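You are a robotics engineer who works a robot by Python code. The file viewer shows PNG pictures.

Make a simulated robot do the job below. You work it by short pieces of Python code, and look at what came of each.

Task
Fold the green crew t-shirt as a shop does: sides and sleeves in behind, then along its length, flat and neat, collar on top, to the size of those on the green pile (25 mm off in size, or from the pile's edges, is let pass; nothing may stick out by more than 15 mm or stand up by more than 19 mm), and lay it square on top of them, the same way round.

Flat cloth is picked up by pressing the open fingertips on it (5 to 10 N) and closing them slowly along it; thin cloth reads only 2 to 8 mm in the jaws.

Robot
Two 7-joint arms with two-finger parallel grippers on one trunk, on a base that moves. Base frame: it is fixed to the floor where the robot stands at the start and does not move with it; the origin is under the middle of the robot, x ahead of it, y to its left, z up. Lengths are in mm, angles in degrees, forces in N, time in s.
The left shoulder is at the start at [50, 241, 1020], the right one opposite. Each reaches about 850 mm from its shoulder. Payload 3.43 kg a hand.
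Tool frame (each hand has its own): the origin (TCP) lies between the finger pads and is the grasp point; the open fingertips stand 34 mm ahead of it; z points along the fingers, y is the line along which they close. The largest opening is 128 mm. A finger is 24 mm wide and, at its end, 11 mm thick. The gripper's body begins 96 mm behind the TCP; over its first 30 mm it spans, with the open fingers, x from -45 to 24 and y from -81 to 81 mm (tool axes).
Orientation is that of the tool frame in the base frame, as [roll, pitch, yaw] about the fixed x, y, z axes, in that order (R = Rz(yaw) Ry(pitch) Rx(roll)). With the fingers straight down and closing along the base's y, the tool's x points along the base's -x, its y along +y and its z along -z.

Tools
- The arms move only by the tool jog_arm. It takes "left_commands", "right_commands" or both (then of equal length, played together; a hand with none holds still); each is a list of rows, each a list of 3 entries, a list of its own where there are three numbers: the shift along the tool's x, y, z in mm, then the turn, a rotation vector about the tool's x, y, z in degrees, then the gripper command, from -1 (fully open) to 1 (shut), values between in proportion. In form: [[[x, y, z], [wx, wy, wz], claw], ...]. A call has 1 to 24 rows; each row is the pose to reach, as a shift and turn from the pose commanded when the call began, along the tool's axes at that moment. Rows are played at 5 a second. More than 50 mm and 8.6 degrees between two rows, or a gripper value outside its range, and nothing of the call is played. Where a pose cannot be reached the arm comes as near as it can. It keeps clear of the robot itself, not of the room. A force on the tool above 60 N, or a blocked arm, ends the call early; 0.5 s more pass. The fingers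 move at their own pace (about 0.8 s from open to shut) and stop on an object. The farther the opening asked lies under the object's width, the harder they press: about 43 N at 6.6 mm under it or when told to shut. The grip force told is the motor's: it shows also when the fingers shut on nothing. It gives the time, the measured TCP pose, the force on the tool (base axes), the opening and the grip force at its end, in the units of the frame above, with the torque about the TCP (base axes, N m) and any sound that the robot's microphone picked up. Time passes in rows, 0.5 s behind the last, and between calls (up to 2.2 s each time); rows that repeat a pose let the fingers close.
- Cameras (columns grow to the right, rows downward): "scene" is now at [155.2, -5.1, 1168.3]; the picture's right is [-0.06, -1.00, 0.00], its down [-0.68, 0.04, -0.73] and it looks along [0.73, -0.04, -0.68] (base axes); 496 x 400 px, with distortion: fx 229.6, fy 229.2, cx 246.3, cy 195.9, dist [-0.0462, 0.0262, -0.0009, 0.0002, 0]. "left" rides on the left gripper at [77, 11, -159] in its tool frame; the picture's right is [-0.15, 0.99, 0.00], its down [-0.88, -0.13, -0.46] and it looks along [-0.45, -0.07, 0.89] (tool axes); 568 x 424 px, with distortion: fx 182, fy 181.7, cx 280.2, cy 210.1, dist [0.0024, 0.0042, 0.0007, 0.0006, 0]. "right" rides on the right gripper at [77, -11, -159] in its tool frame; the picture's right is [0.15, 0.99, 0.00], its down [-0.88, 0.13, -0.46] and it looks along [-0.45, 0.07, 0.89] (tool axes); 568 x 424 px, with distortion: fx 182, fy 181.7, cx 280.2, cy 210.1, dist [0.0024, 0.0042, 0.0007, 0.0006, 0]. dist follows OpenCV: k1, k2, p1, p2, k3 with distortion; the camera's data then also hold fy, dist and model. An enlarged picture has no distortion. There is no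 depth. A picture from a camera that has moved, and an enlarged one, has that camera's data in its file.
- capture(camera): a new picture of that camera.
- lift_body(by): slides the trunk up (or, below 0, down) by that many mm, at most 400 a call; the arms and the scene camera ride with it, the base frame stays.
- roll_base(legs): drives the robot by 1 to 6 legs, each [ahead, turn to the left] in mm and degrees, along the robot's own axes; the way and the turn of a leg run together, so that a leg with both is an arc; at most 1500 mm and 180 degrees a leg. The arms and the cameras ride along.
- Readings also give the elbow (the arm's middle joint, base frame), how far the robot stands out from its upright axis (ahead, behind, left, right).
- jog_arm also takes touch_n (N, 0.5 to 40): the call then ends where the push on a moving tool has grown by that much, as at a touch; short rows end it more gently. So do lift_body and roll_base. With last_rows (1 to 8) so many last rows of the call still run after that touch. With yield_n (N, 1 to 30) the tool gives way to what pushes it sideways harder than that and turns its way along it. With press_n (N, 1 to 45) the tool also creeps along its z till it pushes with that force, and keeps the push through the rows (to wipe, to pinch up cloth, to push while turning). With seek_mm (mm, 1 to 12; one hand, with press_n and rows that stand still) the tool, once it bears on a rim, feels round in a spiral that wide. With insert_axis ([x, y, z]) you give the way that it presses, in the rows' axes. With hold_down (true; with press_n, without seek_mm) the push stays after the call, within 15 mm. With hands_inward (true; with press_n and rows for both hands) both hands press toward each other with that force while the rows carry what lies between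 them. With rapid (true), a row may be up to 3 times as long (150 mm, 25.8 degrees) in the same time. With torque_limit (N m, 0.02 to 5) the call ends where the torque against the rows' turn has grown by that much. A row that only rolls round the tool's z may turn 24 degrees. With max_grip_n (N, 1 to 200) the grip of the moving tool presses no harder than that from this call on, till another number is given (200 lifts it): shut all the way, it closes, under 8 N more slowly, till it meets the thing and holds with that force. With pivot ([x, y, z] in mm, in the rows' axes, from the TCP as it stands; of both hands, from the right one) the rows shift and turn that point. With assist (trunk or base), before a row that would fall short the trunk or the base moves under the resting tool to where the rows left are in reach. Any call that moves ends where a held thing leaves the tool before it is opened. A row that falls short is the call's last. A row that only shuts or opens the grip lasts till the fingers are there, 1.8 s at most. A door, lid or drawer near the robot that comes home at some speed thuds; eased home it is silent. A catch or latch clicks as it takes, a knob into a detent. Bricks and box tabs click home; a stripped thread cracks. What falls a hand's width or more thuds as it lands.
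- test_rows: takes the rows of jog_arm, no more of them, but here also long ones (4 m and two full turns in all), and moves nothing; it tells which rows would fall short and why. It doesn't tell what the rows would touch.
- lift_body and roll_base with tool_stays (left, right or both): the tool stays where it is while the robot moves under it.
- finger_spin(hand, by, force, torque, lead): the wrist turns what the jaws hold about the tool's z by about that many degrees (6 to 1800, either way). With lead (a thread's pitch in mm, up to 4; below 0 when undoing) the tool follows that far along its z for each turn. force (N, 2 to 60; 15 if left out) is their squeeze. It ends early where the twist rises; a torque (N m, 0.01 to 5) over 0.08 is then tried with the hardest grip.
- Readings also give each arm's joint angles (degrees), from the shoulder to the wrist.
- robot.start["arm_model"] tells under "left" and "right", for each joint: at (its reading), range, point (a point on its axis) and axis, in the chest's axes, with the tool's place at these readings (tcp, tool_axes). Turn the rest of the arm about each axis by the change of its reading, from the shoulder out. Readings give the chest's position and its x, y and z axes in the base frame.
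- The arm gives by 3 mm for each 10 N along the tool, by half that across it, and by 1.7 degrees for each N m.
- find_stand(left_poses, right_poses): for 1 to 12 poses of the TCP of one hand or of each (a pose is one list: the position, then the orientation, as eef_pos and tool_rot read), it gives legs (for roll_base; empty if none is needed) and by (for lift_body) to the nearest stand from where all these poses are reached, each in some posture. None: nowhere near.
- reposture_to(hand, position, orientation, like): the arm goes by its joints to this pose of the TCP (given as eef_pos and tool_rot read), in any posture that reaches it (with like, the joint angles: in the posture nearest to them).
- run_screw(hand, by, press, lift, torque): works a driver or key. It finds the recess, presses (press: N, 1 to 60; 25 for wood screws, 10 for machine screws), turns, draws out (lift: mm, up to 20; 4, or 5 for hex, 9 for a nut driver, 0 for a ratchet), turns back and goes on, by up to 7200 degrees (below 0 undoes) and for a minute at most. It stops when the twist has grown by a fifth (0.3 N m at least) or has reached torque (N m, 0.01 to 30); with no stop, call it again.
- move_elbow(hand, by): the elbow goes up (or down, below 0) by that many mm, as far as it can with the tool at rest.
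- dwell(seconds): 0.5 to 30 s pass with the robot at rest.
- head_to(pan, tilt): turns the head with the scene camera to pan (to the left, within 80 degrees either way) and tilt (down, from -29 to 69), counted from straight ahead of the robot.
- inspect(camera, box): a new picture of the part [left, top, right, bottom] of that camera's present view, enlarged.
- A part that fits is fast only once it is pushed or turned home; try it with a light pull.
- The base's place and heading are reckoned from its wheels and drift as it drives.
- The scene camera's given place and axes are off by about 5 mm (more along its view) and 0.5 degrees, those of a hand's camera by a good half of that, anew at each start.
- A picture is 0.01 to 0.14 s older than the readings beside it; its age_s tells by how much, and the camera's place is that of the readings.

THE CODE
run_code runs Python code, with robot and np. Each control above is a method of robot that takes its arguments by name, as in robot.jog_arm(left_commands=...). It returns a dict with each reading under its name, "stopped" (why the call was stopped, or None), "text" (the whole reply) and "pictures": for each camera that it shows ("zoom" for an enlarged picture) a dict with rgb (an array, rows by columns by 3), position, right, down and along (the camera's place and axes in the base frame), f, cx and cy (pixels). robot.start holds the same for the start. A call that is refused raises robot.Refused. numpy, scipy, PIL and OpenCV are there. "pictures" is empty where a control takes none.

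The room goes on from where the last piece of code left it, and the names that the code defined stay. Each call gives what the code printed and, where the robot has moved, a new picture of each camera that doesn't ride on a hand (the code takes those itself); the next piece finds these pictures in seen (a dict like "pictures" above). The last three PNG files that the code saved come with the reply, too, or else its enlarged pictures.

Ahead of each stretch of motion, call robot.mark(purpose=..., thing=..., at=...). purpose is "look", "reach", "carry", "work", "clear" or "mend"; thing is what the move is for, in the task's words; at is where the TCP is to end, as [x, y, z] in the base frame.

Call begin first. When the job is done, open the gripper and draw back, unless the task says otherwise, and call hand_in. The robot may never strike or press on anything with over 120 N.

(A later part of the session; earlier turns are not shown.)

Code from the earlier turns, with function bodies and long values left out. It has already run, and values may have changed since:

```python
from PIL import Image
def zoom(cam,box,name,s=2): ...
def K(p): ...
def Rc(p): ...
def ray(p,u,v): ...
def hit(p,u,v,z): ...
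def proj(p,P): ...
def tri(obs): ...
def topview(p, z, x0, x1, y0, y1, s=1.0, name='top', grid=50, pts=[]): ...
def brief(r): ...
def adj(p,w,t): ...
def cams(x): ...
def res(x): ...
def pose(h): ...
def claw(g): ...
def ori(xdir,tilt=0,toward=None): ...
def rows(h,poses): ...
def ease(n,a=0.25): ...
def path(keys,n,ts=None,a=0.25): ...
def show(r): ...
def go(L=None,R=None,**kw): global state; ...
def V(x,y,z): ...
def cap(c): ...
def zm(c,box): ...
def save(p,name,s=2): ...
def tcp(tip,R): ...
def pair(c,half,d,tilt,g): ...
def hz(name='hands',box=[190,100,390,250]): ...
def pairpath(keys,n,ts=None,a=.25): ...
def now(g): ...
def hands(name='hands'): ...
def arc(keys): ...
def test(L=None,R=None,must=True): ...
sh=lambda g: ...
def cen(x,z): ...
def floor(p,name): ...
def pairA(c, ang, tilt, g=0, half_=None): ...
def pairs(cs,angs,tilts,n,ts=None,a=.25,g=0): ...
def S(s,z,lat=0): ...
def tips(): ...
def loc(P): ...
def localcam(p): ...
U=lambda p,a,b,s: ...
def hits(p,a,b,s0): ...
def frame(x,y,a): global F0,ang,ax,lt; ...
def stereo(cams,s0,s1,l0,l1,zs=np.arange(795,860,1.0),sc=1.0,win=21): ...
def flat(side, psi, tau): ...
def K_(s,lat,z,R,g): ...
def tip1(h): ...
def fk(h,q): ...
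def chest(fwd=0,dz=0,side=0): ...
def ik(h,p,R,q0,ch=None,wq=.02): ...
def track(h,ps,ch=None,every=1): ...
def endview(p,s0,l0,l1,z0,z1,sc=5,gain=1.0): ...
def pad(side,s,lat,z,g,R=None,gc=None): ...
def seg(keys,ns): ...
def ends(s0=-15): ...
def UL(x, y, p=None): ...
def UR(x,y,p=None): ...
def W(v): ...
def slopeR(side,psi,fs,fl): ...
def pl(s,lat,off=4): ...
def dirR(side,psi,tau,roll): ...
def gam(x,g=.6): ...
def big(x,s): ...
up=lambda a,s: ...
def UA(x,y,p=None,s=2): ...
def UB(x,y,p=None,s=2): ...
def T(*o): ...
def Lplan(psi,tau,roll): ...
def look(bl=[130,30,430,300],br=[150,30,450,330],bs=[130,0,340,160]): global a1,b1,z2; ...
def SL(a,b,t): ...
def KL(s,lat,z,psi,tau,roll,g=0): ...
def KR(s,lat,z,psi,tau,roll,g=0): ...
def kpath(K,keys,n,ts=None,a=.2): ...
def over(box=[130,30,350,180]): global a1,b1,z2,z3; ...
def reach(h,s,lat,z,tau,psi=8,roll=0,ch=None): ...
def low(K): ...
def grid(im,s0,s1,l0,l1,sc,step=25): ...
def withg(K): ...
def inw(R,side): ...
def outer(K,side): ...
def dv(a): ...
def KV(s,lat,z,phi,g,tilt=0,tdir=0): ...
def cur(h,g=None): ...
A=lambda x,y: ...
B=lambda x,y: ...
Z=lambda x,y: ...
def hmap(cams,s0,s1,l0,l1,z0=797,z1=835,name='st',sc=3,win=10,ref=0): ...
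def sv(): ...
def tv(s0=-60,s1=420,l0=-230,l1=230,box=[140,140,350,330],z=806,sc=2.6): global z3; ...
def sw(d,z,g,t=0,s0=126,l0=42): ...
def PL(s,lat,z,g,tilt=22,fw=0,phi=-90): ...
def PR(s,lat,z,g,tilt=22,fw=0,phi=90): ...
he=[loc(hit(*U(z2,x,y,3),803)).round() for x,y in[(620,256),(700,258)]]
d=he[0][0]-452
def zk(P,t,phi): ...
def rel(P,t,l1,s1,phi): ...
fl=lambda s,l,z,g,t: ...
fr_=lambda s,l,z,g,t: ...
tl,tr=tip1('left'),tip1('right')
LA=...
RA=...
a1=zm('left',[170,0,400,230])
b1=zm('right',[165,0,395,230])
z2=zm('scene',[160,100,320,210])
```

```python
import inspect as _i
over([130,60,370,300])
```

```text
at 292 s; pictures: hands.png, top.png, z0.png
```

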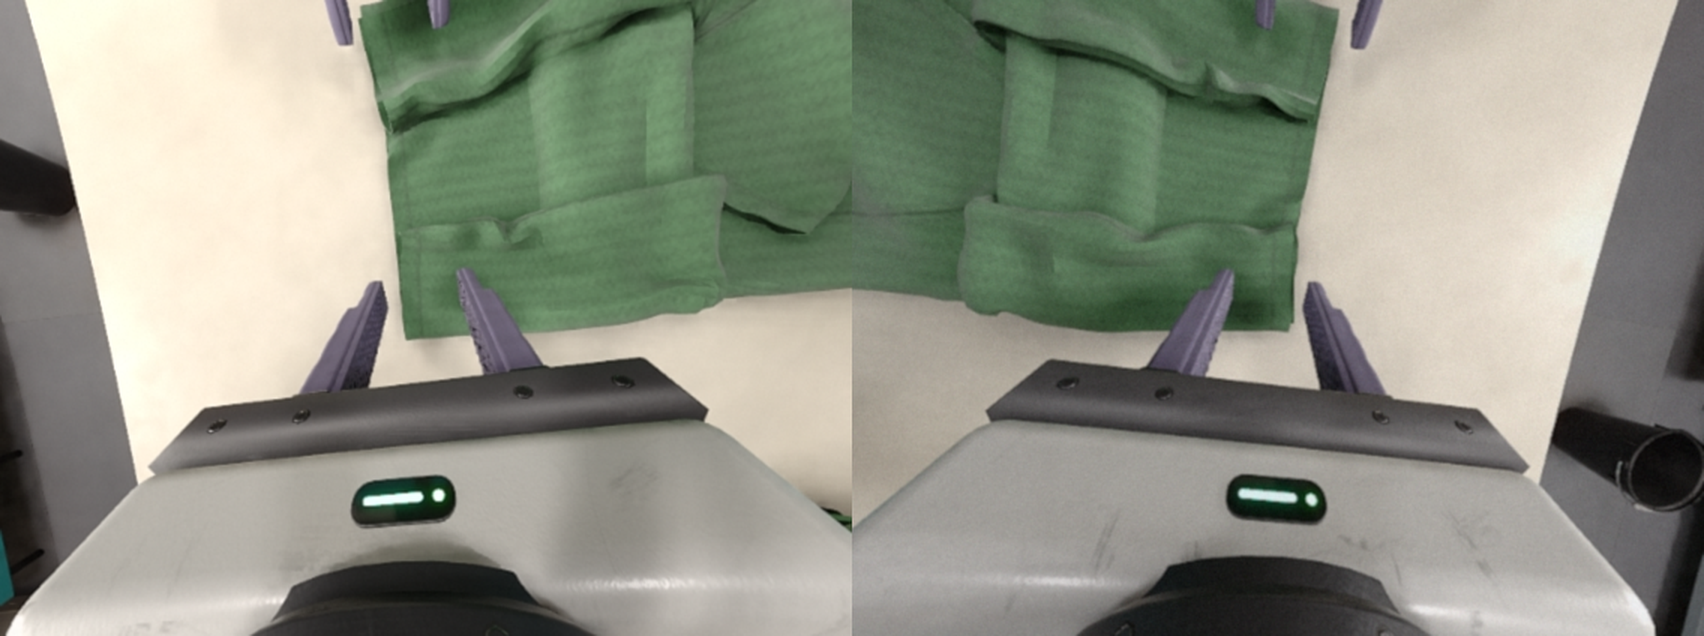

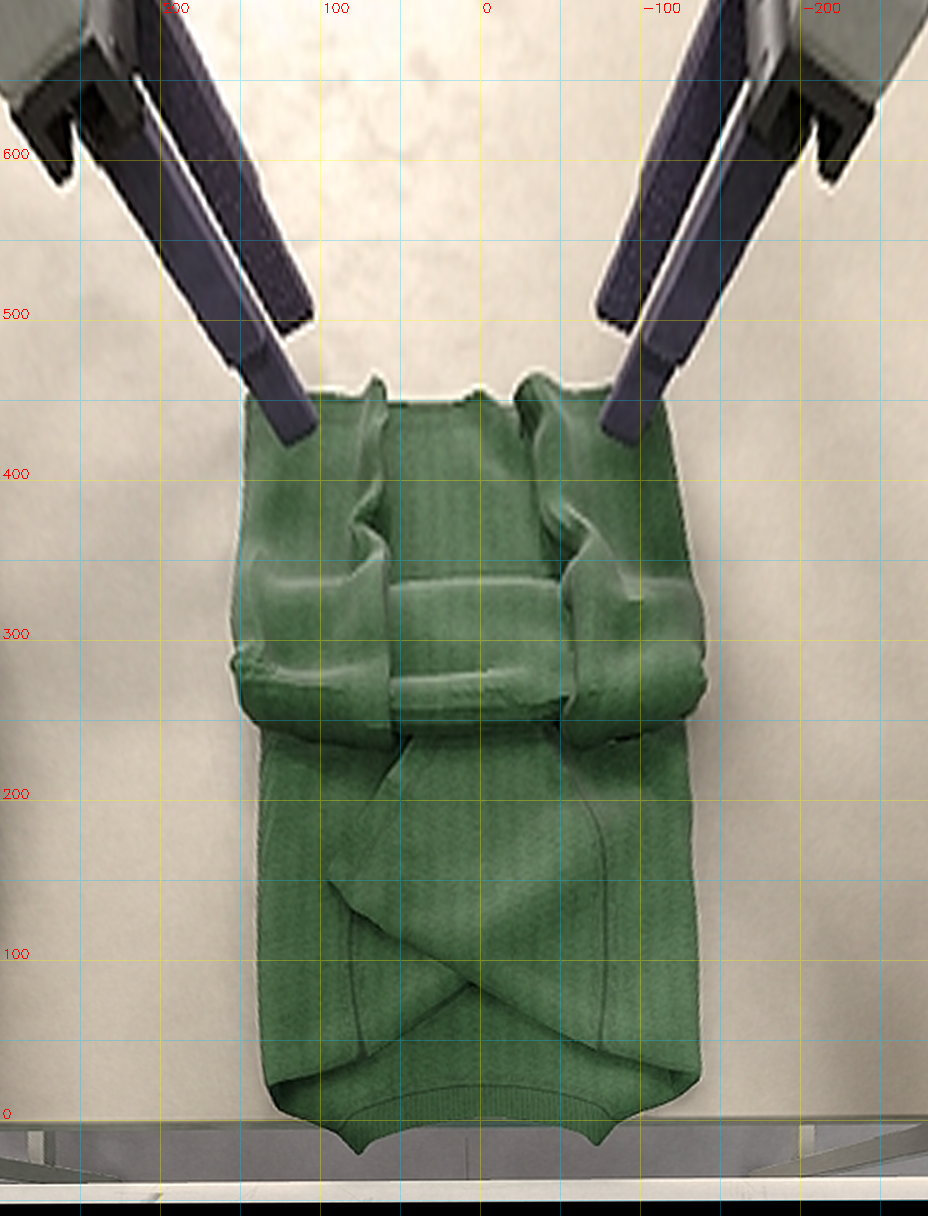

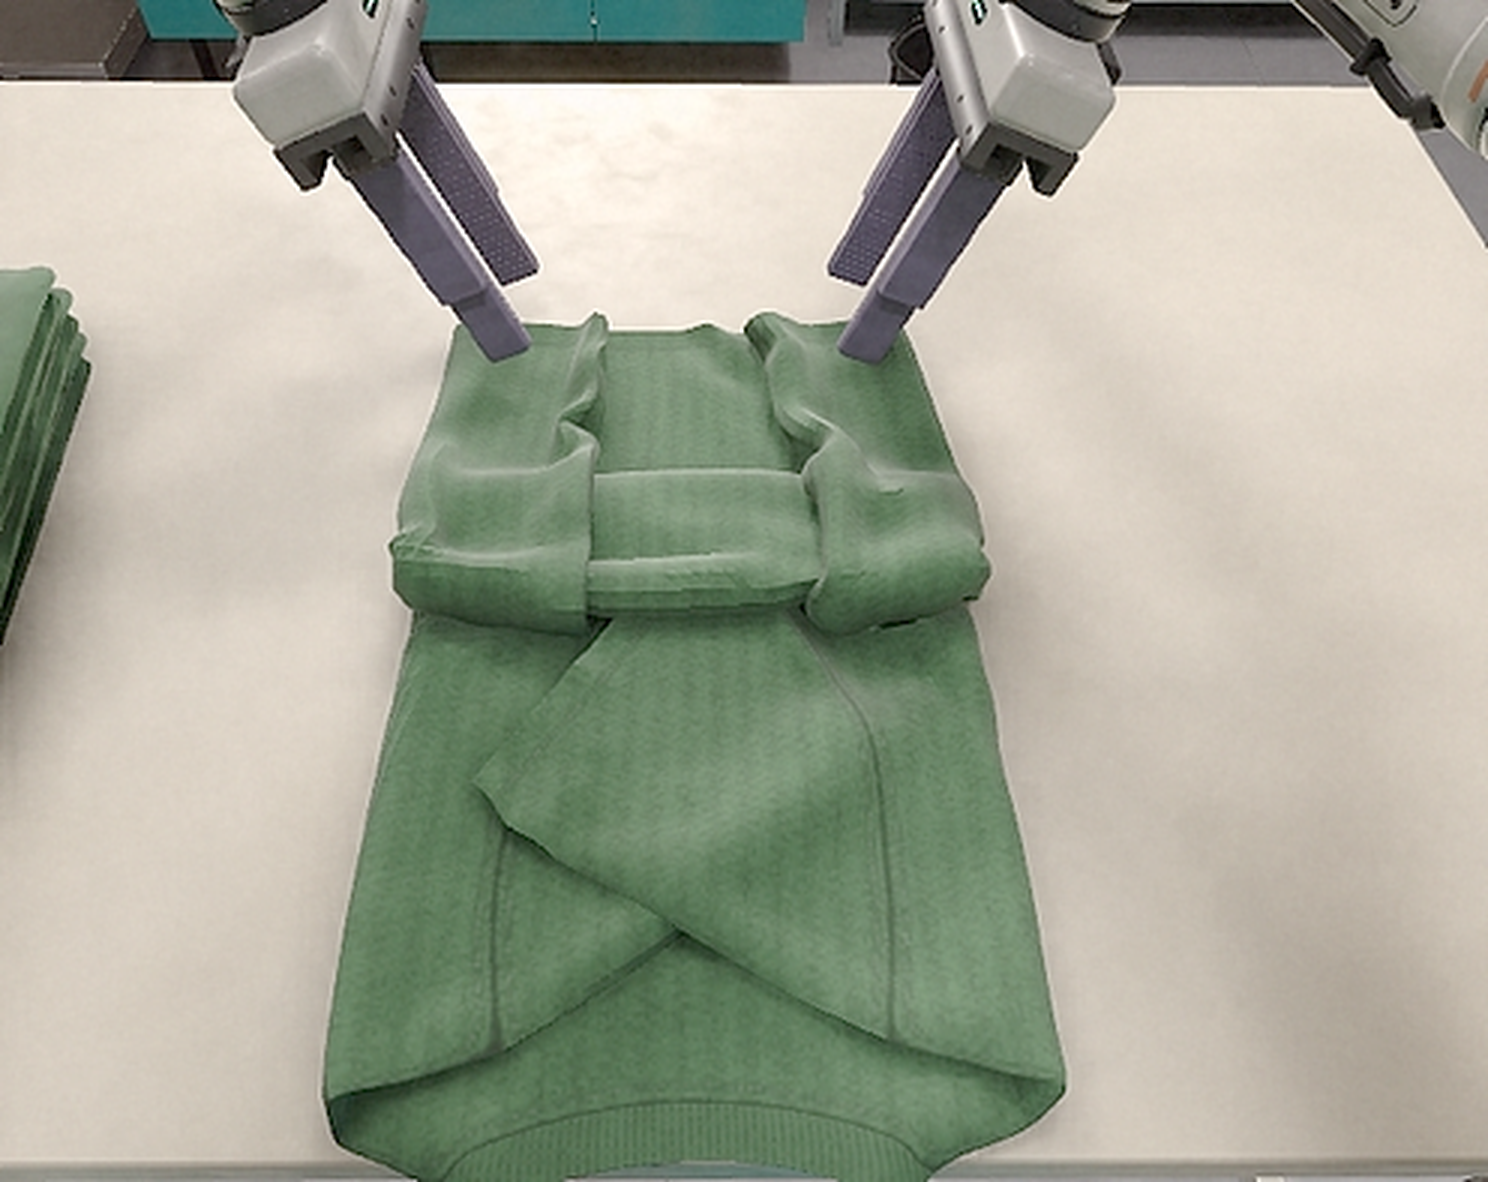

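```python
a1=zm('left',[200,120,380,260]);b1=zm('right',[200,120,380,260])
ims=[grid(topview(localcam(p),806,360,490,l0,l0+130,6,None,0),360,490,l0,l0+130,6,10) for p,l0 in((a1,35),(b1,-145))]
Image.fromarray(np.hstack(ims)).save('top.png')
print(tip1('left'),tip1('right'))
```

```text
[428.1 102.2 832.2] [430.  -82.4 831.9]
at 292 s; pictures: top.png
```

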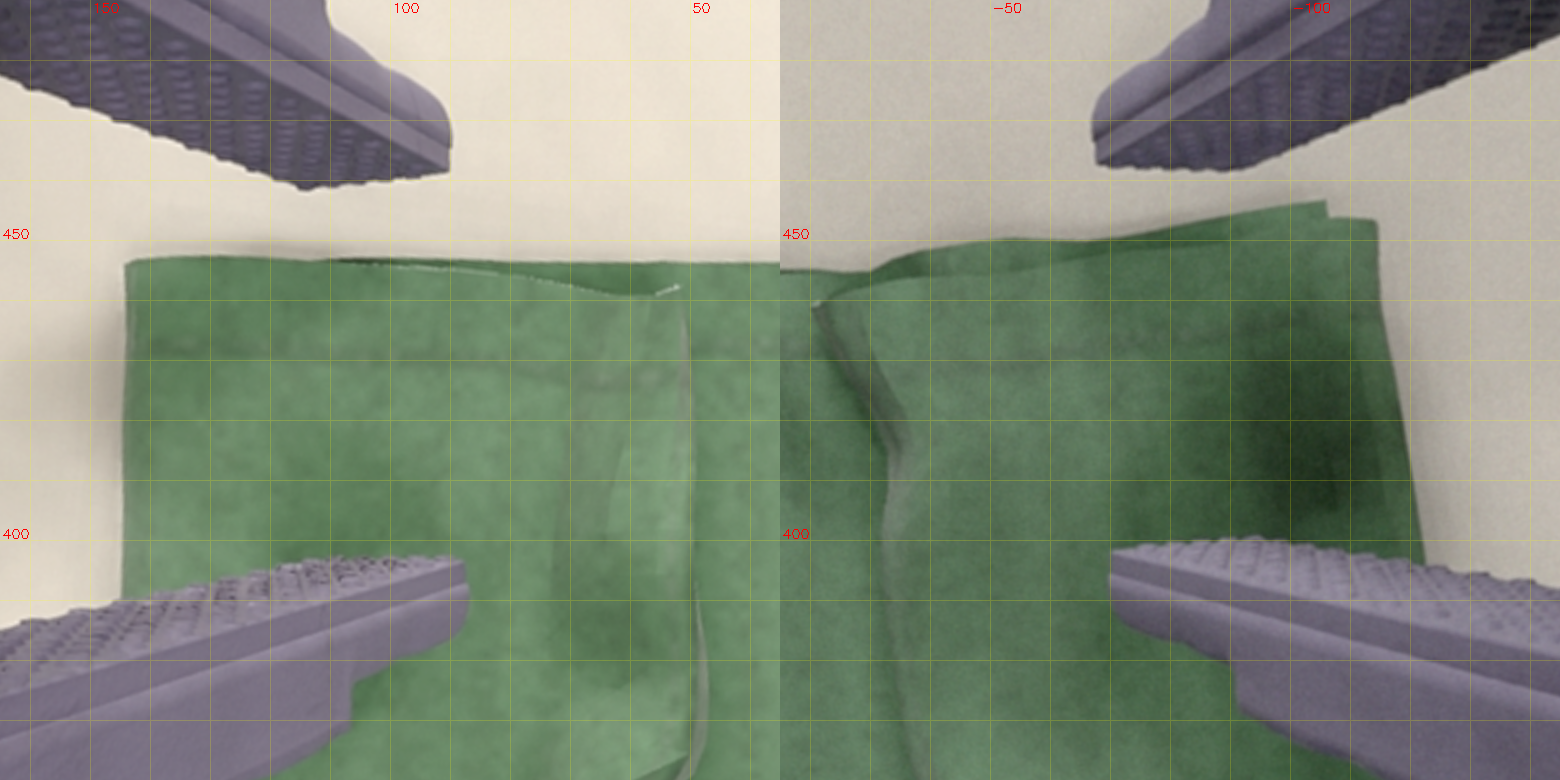

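```python
TL=15
A=[cur('left'),PL(417,96,811.5,44,TL,0,-88)];B=[cur('right'),PR(421,-74,811.5,44,TL,0,92)]
L=path(A,4);R=path(B,4)
test(L,R)
robot.mark(purpose='reach',thing='hem of the green t-shirt',at=[float(x) for x in L[-1][0]])
go(L,R)
print(tip1('left'),tip1('right'))
gs=[44,44,44,44,38,32,26,20,14,0,0]
pl,Rl=pose('left');pr,Rr=pose('right')
dn=Rl.inv().apply([0,0,-1]);print(dn,Rr.inv().apply([0,0,-1]))
go([(pl,Rl,g) for g in gs],[(pr,Rr,g) for g in gs],press_n=6,insert_axis=[float(x) for x in dn.round(3)])
print(tip1('left'),tip1('right'))
a1,b1=hz('hz',[190,110,390,270]);z2=zm('scene',[160,90,340,220]);big(gam(z2['rgb'],.7),3).save('z0.png')
```

```text
every row is in reach
t 293.3 stopped None
left [1095.0, -108.1, 844.2] [179.5, -14.9, -176.3] F [-1.3, 1.1, 0.8] open 44.2 0.0 q [86.5, 12.0, -84.5, 38.2, -82.4, 83.8, -62.8] elb [1261.0, 175.0, 1073.0]
right [907.4, -116.6, 844.3] [179.3, -14.6, 3.4] F [-1.0, 0.9, 0.1] open 42.7 0.5 q [84.3, 5.4, -75.5, 32.7, -91.8, 85.9, -65.4] elb [724.0, 156.0, 1064.0]
{"left joints allow a turn about the tool's z of": [110.0, -230.0], "right joints allow a turn about the tool's z of": [230.0, -100.0], 'trunk travel left (down, up)': [-261.0, 140.0], 'robot x, y, heading': [967.3, 522.5, -88.0], 'stands out': [700.0, 280.0, 350.0, 320.0], 'chest position': [963.8, 523.3, 1090.1], 'head pan, tilt': [-0.1, 54.9], 'stops so far': 1}
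[417.2  96.1 811.3] [421.2 -74.3 811.4]
[-0.26 -0.01  0.97] [-0.25 -0.01  0.97]
t 302.5 stopped None
left [1094.9, -107.6, 839.4] [179.5, -14.9, -176.4] F [-0.5, 1.5, 5.8] open 5.3 8.3 q [86.0, 11.9, -84.5, 38.0, -82.5, 83.3, -63.1] elb [1260.0, 175.0, 1070.0]
right [908.2, -116.6, 840.9] [179.5, -15.0, 3.4] F [-0.8, 1.0, 6.2] open 4.8 9.1 q [84.0, 4.9, -75.4, 31.6, -91.6, 85.6, -66.2] elb [727.0, 157.0, 1062.0]
{"left joints allow a turn about the tool's z of": [110.0, -230.0], "right joints allow a turn about the tool's z of": [230.0, -100.0], 'trunk travel left (down, up)': [-261.0, 140.0], 'robot x, y, heading': [967.3, 522.5, -88.0], 'stands out': [700.0, 280.0, 350.0, 320.0], 'chest position': [963.7, 524.1, 1090.1], 'head pan, tilt': [-0.1, 54.9], 'stops so far': 1, 'left_mean force': [-0.47, 1.68, 5.49], 'right_mean force': [-0.39, 0.86, 5.74]}
[416.7  96.  806.5] [421.1 -73.3 808.1]
at 303 s; pictures: scene, hz.png, z0.png
```

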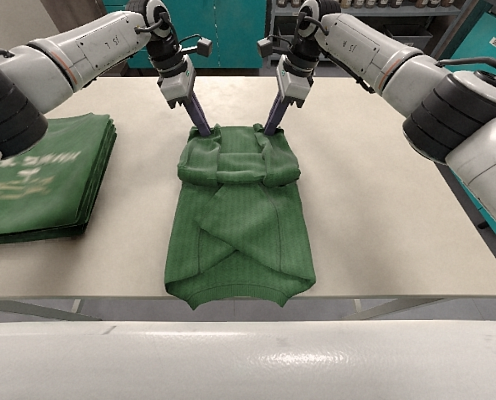

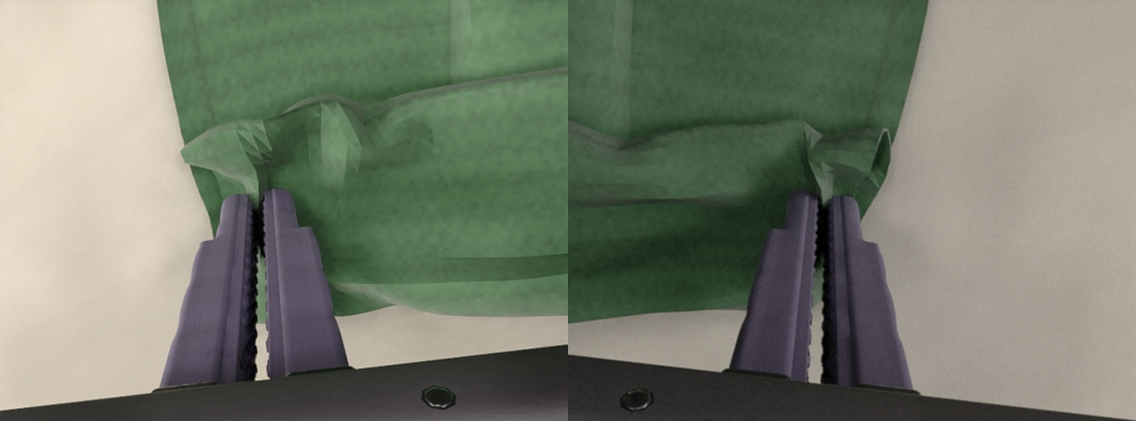

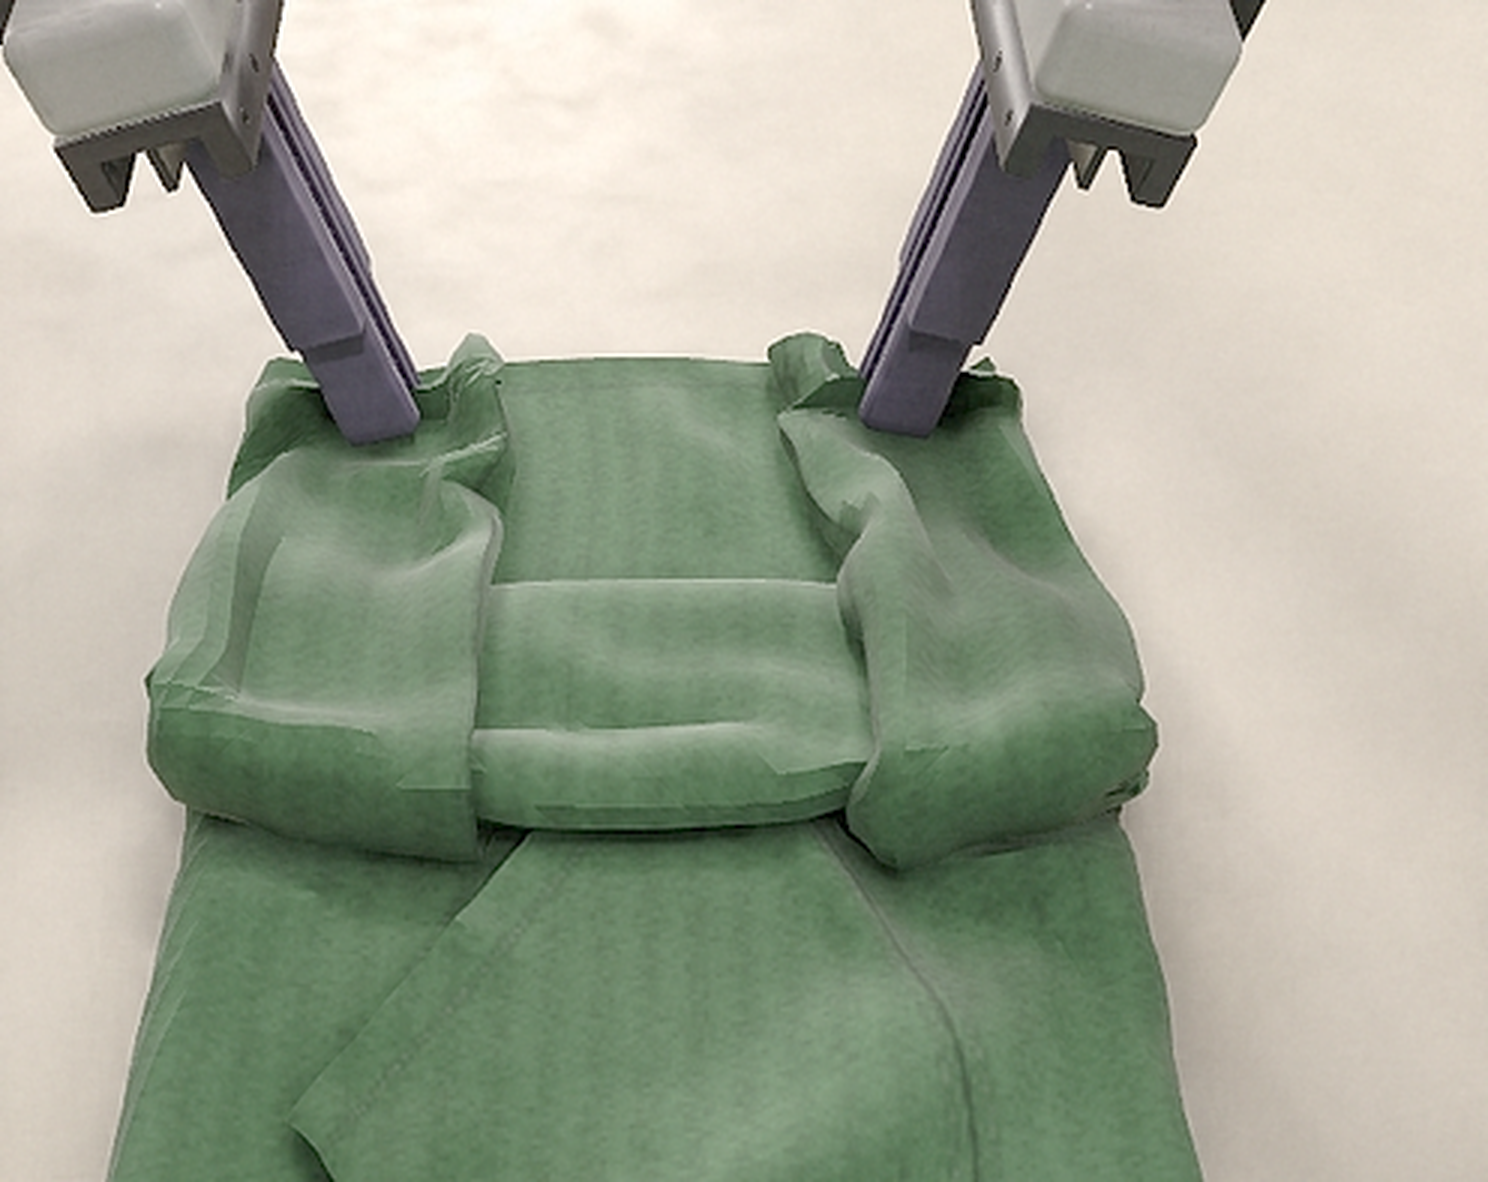

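```python
r=robot.capture(camera='left');print({k:v for k,v in r.items() if k not in('pictures',)})
a1=zm('left',[215,130,345,260]);b1=zm('right',[215,130,345,260])
a2=zm('left',[150,0,450,240]);b2=zm('right',[110,0,410,240])
Image.fromarray(gam(np.hstack([a1['rgb'],b1['rgb']]),.7)).resize((1700,850),Image.LANCZOS).save('hz.png')
Image.fromarray(gam(np.hstack([a2['rgb'],b2['rgb']]),.7)).resize((1800,720),Image.LANCZOS).save('z0.png')
tv(200,500,-180,200,[160,90,340,220],806,3.5)
```

```text
{'stopped': None, 'text': 'taken', 'taken': ''}
at 303 s; pictures: hz.png, z0.png, top.png
```

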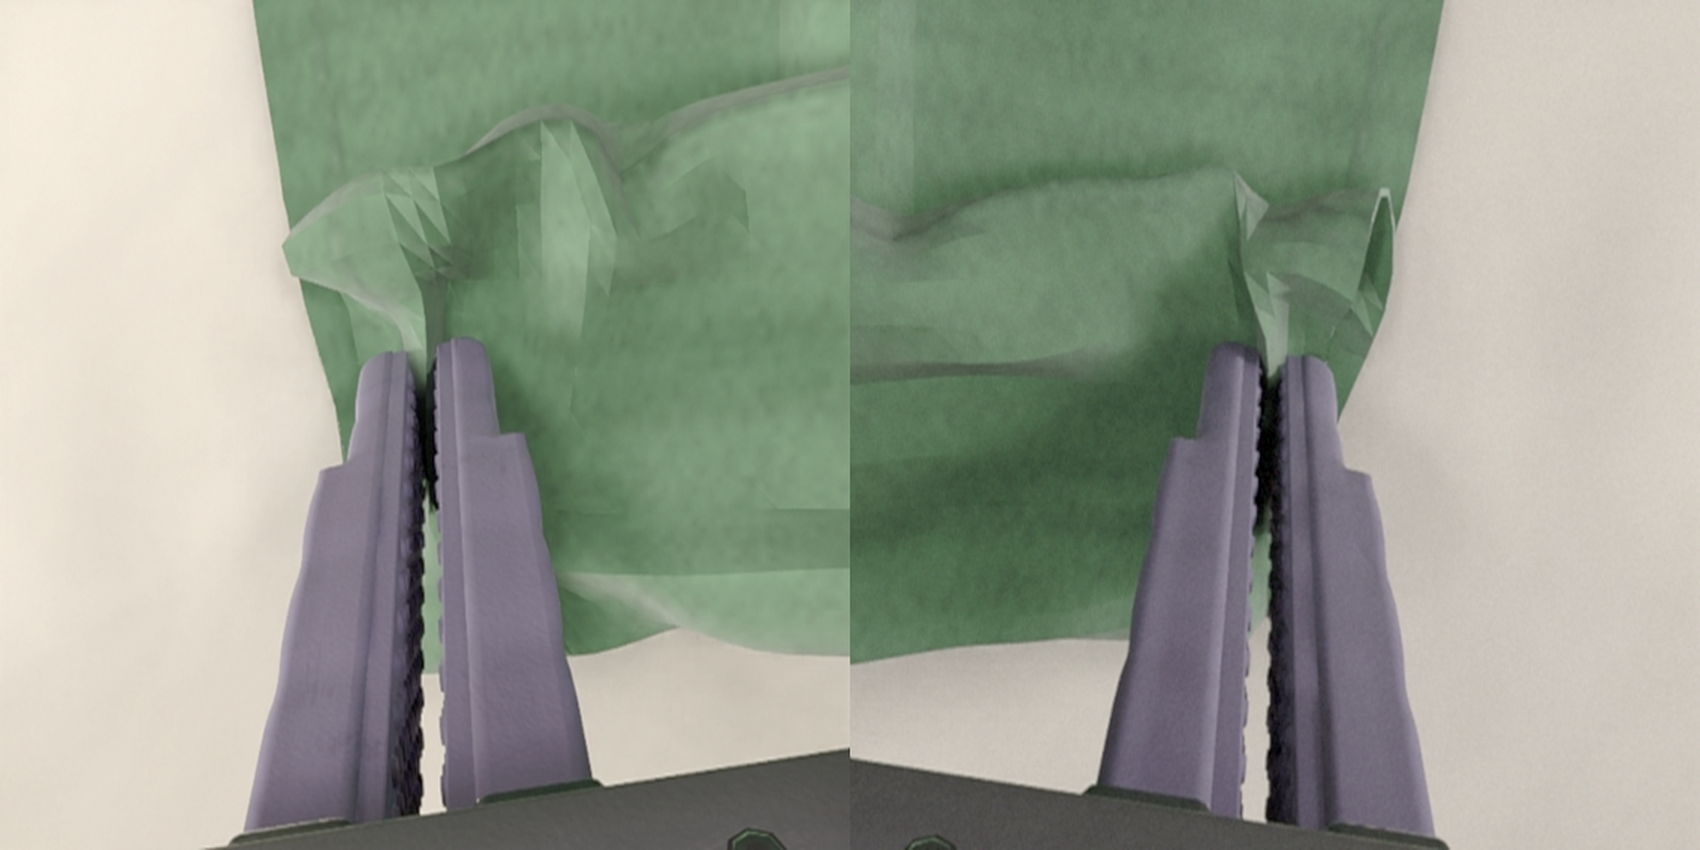

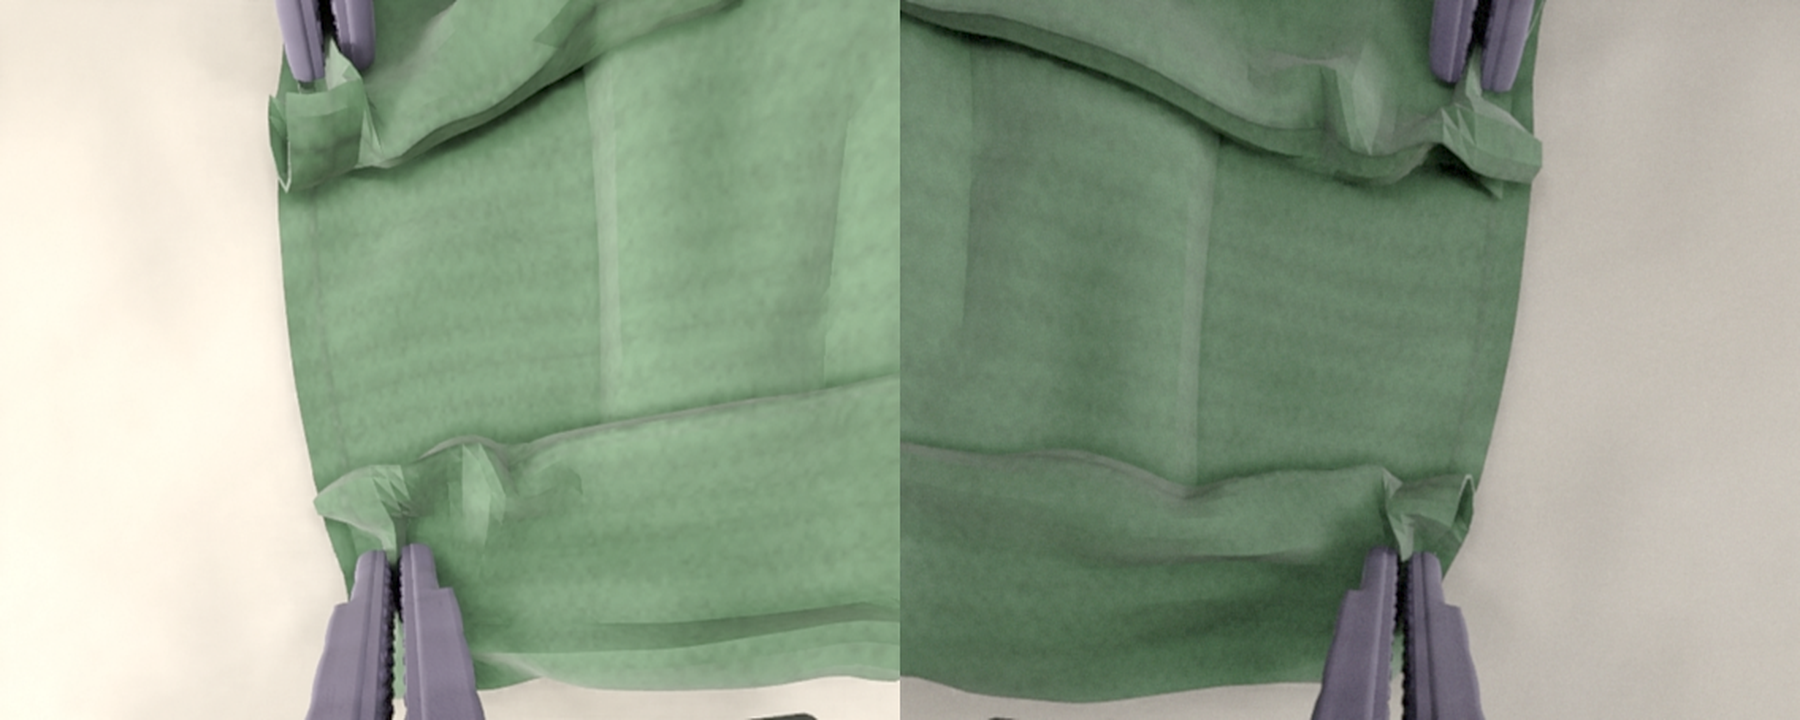

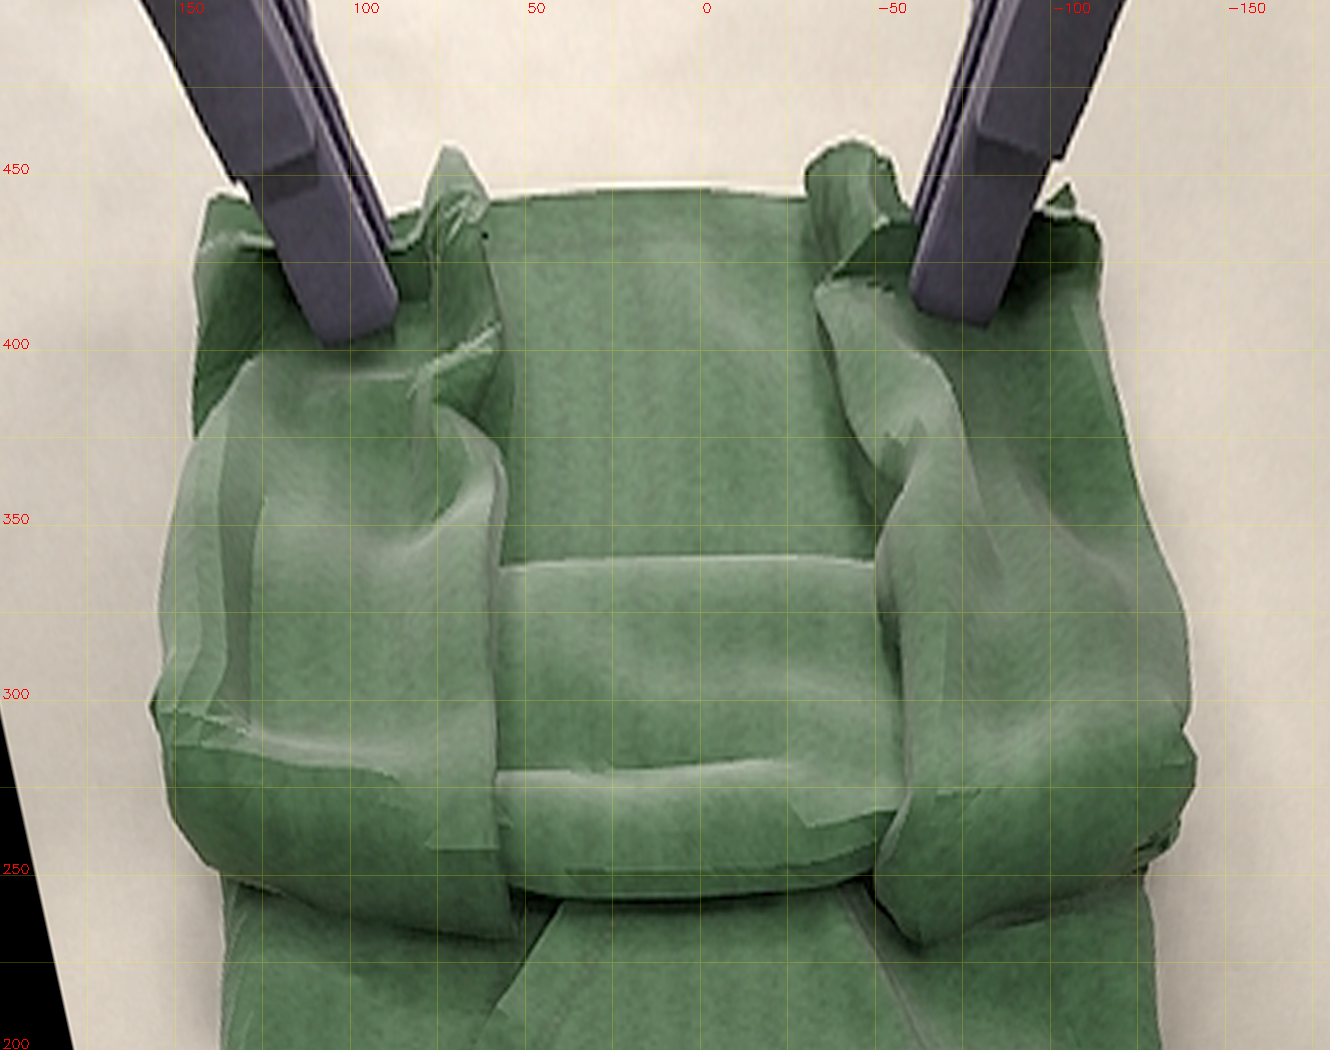

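```python
L=path([cur('left',0),PL(414,96,825,0,TL,0,-88)],3);R=path([cur('right',0),PR(418,-74,826,0,TL,0,92)],3)
robot.mark(purpose='work',thing='hem of the green t-shirt',at=[float(x) for x in L[-1][0]])
go(L,R,max_grip_n=200)
def lk():
    global a1,b1,a2,b2
    a1=zm('left',[215,130,345,260]);b1=zm('right',[215,130,345,260])
    a2=zm('left',[150,0,450,240]);b2=zm('right',[110,0,410,240])
    Image.fromarray(gam(np.hstack([a1['rgb'],b1['rgb']]),.7)).resize((1700,850),Image.LANCZOS).save('hz.png')
    Image.fromarray(gam(np.hstack([a2['rgb'],b2['rgb']]),.7)).resize((1800,720),Image.LANCZOS).save('z0.png')
lk();z2=zm('scene',[160,90,340,220]);big(gam(z2['rgb'],.7),3).save('z1.png')
```

```text
t 303.6 stopped None
left [1095.2, -105.6, 855.4] [179.3, -14.9, -176.3] F [-0.8, 2.2, 0.9] open 4.9 7.4 q [87.4, 12.7, -84.2, 39.7, -82.2, 84.8, -61.9] elb [1265.0, 176.0, 1078.0]
right [906.4, -113.6, 856.2] [179.7, -15.0, 3.3] F [-0.6, 0.9, -0.4] open 4.6 7.7 q [85.1, 6.5, -75.2, 34.7, -91.2, 87.2, -64.3] elb [718.0, 156.0, 1068.0]
{"left joints allow a turn about the tool's z of": [110.0, -230.0], "right joints allow a turn about the tool's z of": [230.0, -100.0], 'trunk travel left (down, up)': [-261.0, 140.0], 'robot x, y, heading': [967.3, 522.5, -88.0], 'stands out': [700.0, 280.0, 350.0, 320.0], 'chest position': [963.8, 523.3, 1090.1], 'head pan, tilt': [-0.1, 54.9], 'stops so far': 1}
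at 304 s; pictures: scene, hz.png, z0.png, z1.png
```

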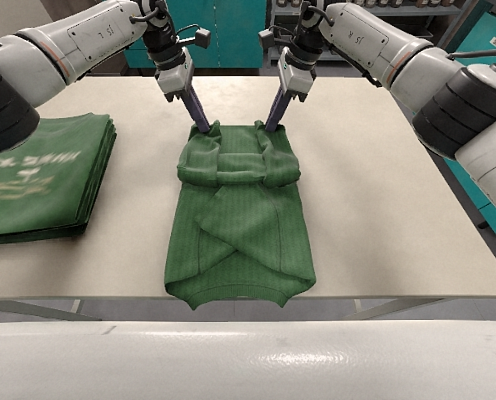

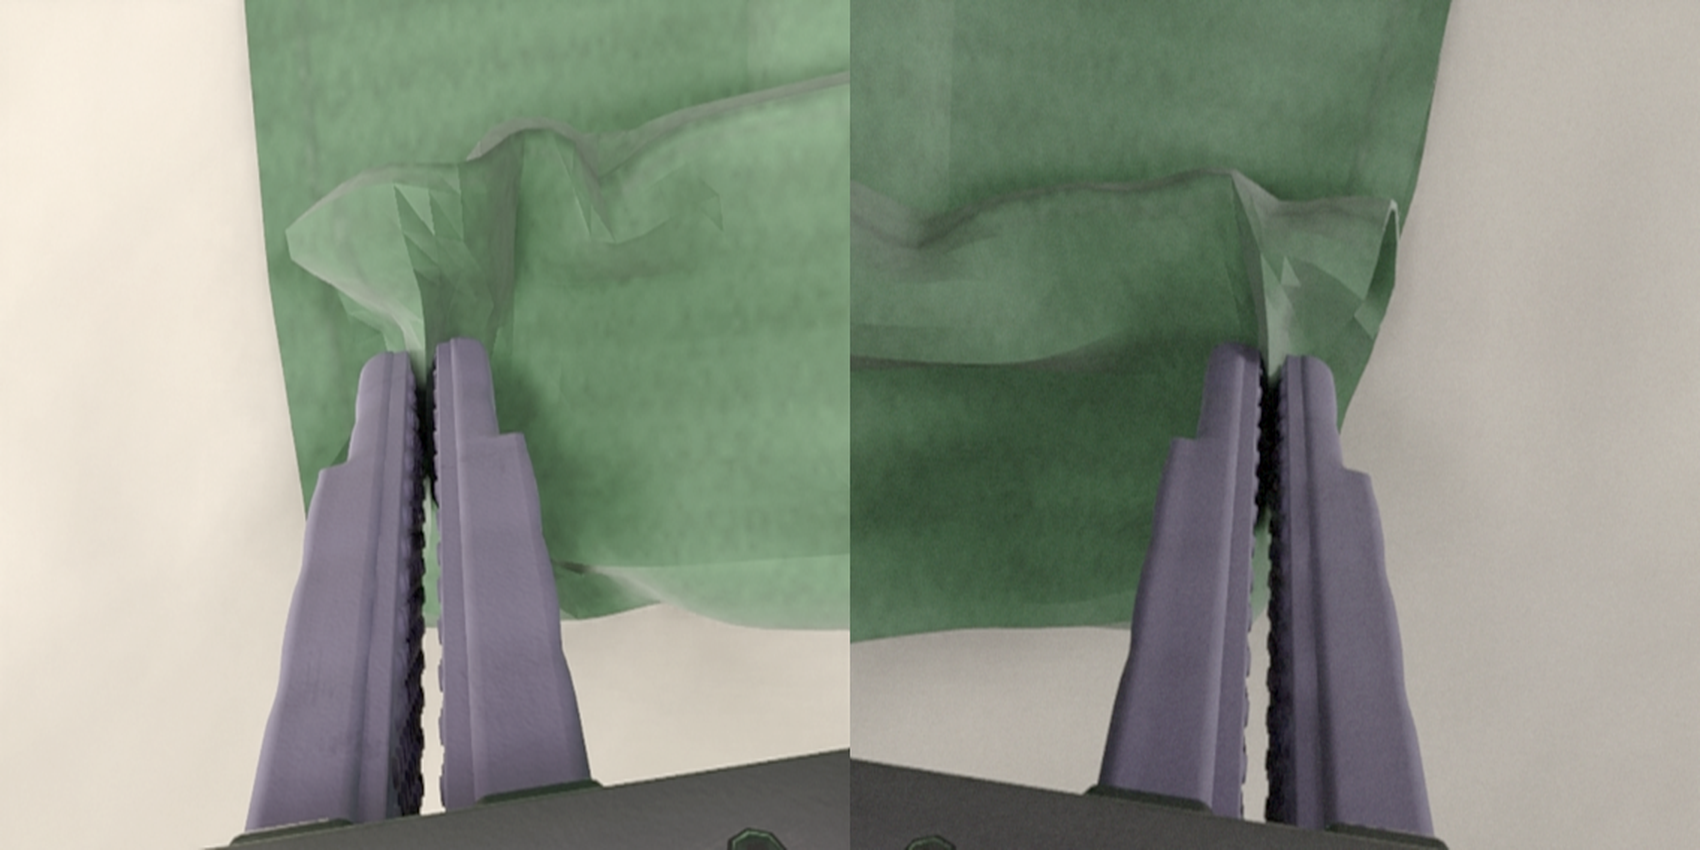

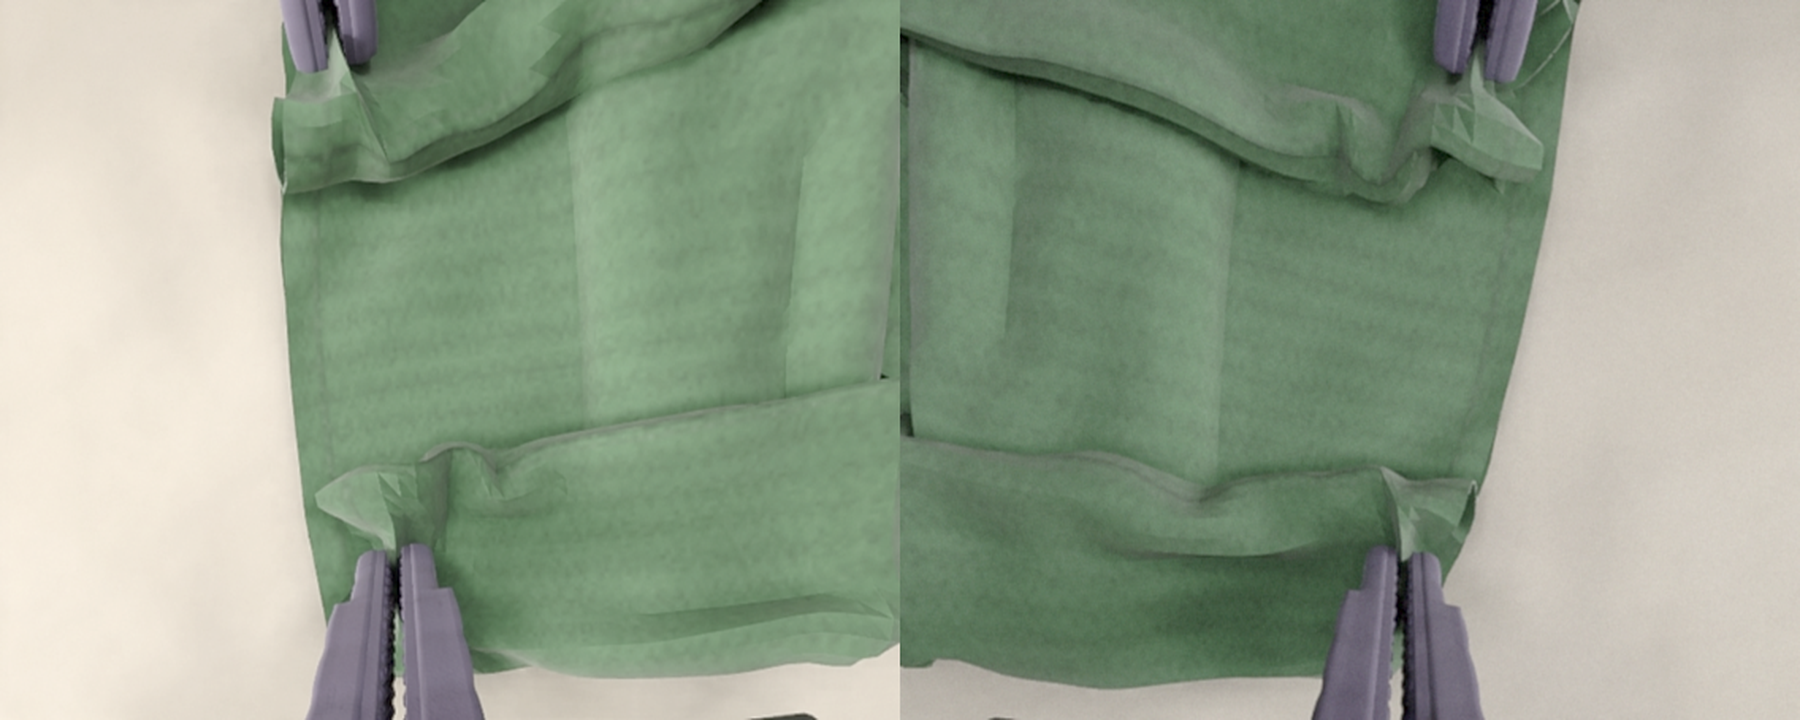

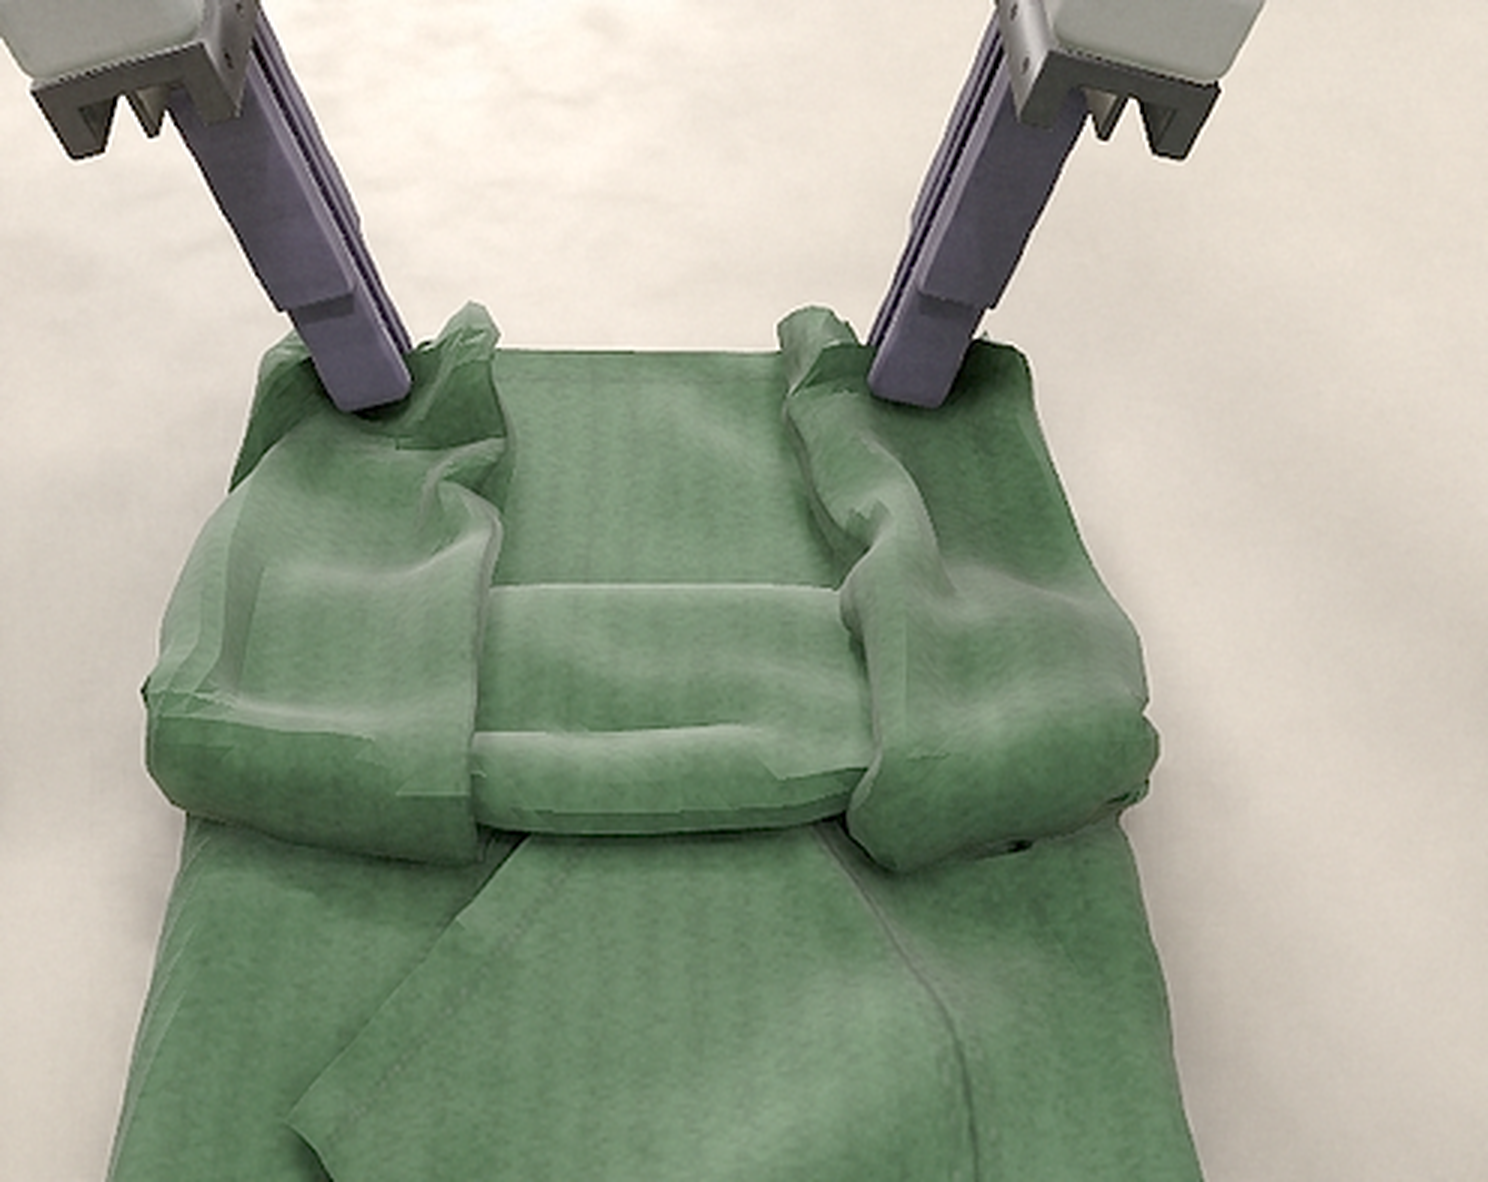

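```python
kl=lambda s,lat,z,g,t:PL(s,lat,z,g,t,0,-88)
kr=lambda s,lat,z,g,t:PR(s,lat,z,g,t,0,92)
L=seg([cur('left',0),kl(418,96,811,0,13),kl(419,96,810.5,44,12),kl(408,98,822,66,8)],[3,4,3])
R=seg([cur('right',0),kr(422,-74,811.5,0,13),kr(423,-74,811,44,12),kr(412,-77,822,66,8)],[3,4,3])
test(L,R)
robot.mark(purpose='mend',thing='hem of the green t-shirt',at=[float(x) for x in L[-1][0]])
go(L,R);print(tip1('left'),tip1('right'))
lk()
ims=[grid(topview(localcam(p),806,350,480,l0,l0+130,6,None,0),350,480,l0,l0+130,6,10) for p,l0 in((zm('left',[200,120,380,270]),35),(zm('right',[200,120,380,270]),-145))]
Image.fromarray(np.hstack(ims)).save('hz.png');z2=zm('scene',[160,90,340,220]);big(gam(z2['rgb'],.7),3).save('z1.png')
```

```text
every row is in reach
t 306.2 stopped None
left [1093.3, -98.6, 854.9] [179.9, -8.1, -176.9] F [0.7, 1.5, 0.2] open 66.3 0.1 q [88.9, 11.1, -87.5, 42.2, -85.5, 86.5, -57.8] elb [1256.0, 174.0, 1085.0]
right [908.9, -107.2, 856.1] [179.6, -7.8, 3.4] F [-0.5, 0.4, 0.7] open 66.0 0.2 q [86.6, 3.9, -78.8, 35.3, -94.3, 89.4, -60.7] elb [732.0, 156.0, 1075.0]
{"left joints allow a turn about the tool's z of": [110.0, -230.0], "right joints allow a turn about the tool's z of": [230.0, -110.0], 'trunk travel left (down, up)': [-261.0, 140.0], 'robot x, y, heading': [967.3, 522.5, -88.0], 'stands out': [690.0, 280.0, 340.0, 310.0], 'chest position': [963.8, 523.3, 1090.1], 'head pan, tilt': [-0.1, 54.9], 'stops so far': 1}
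[407.7  98.6 821.2] [411.8 -76.6 822.4]
at 306 s; pictures: scene, z0.png, hz.png, z1.png
```

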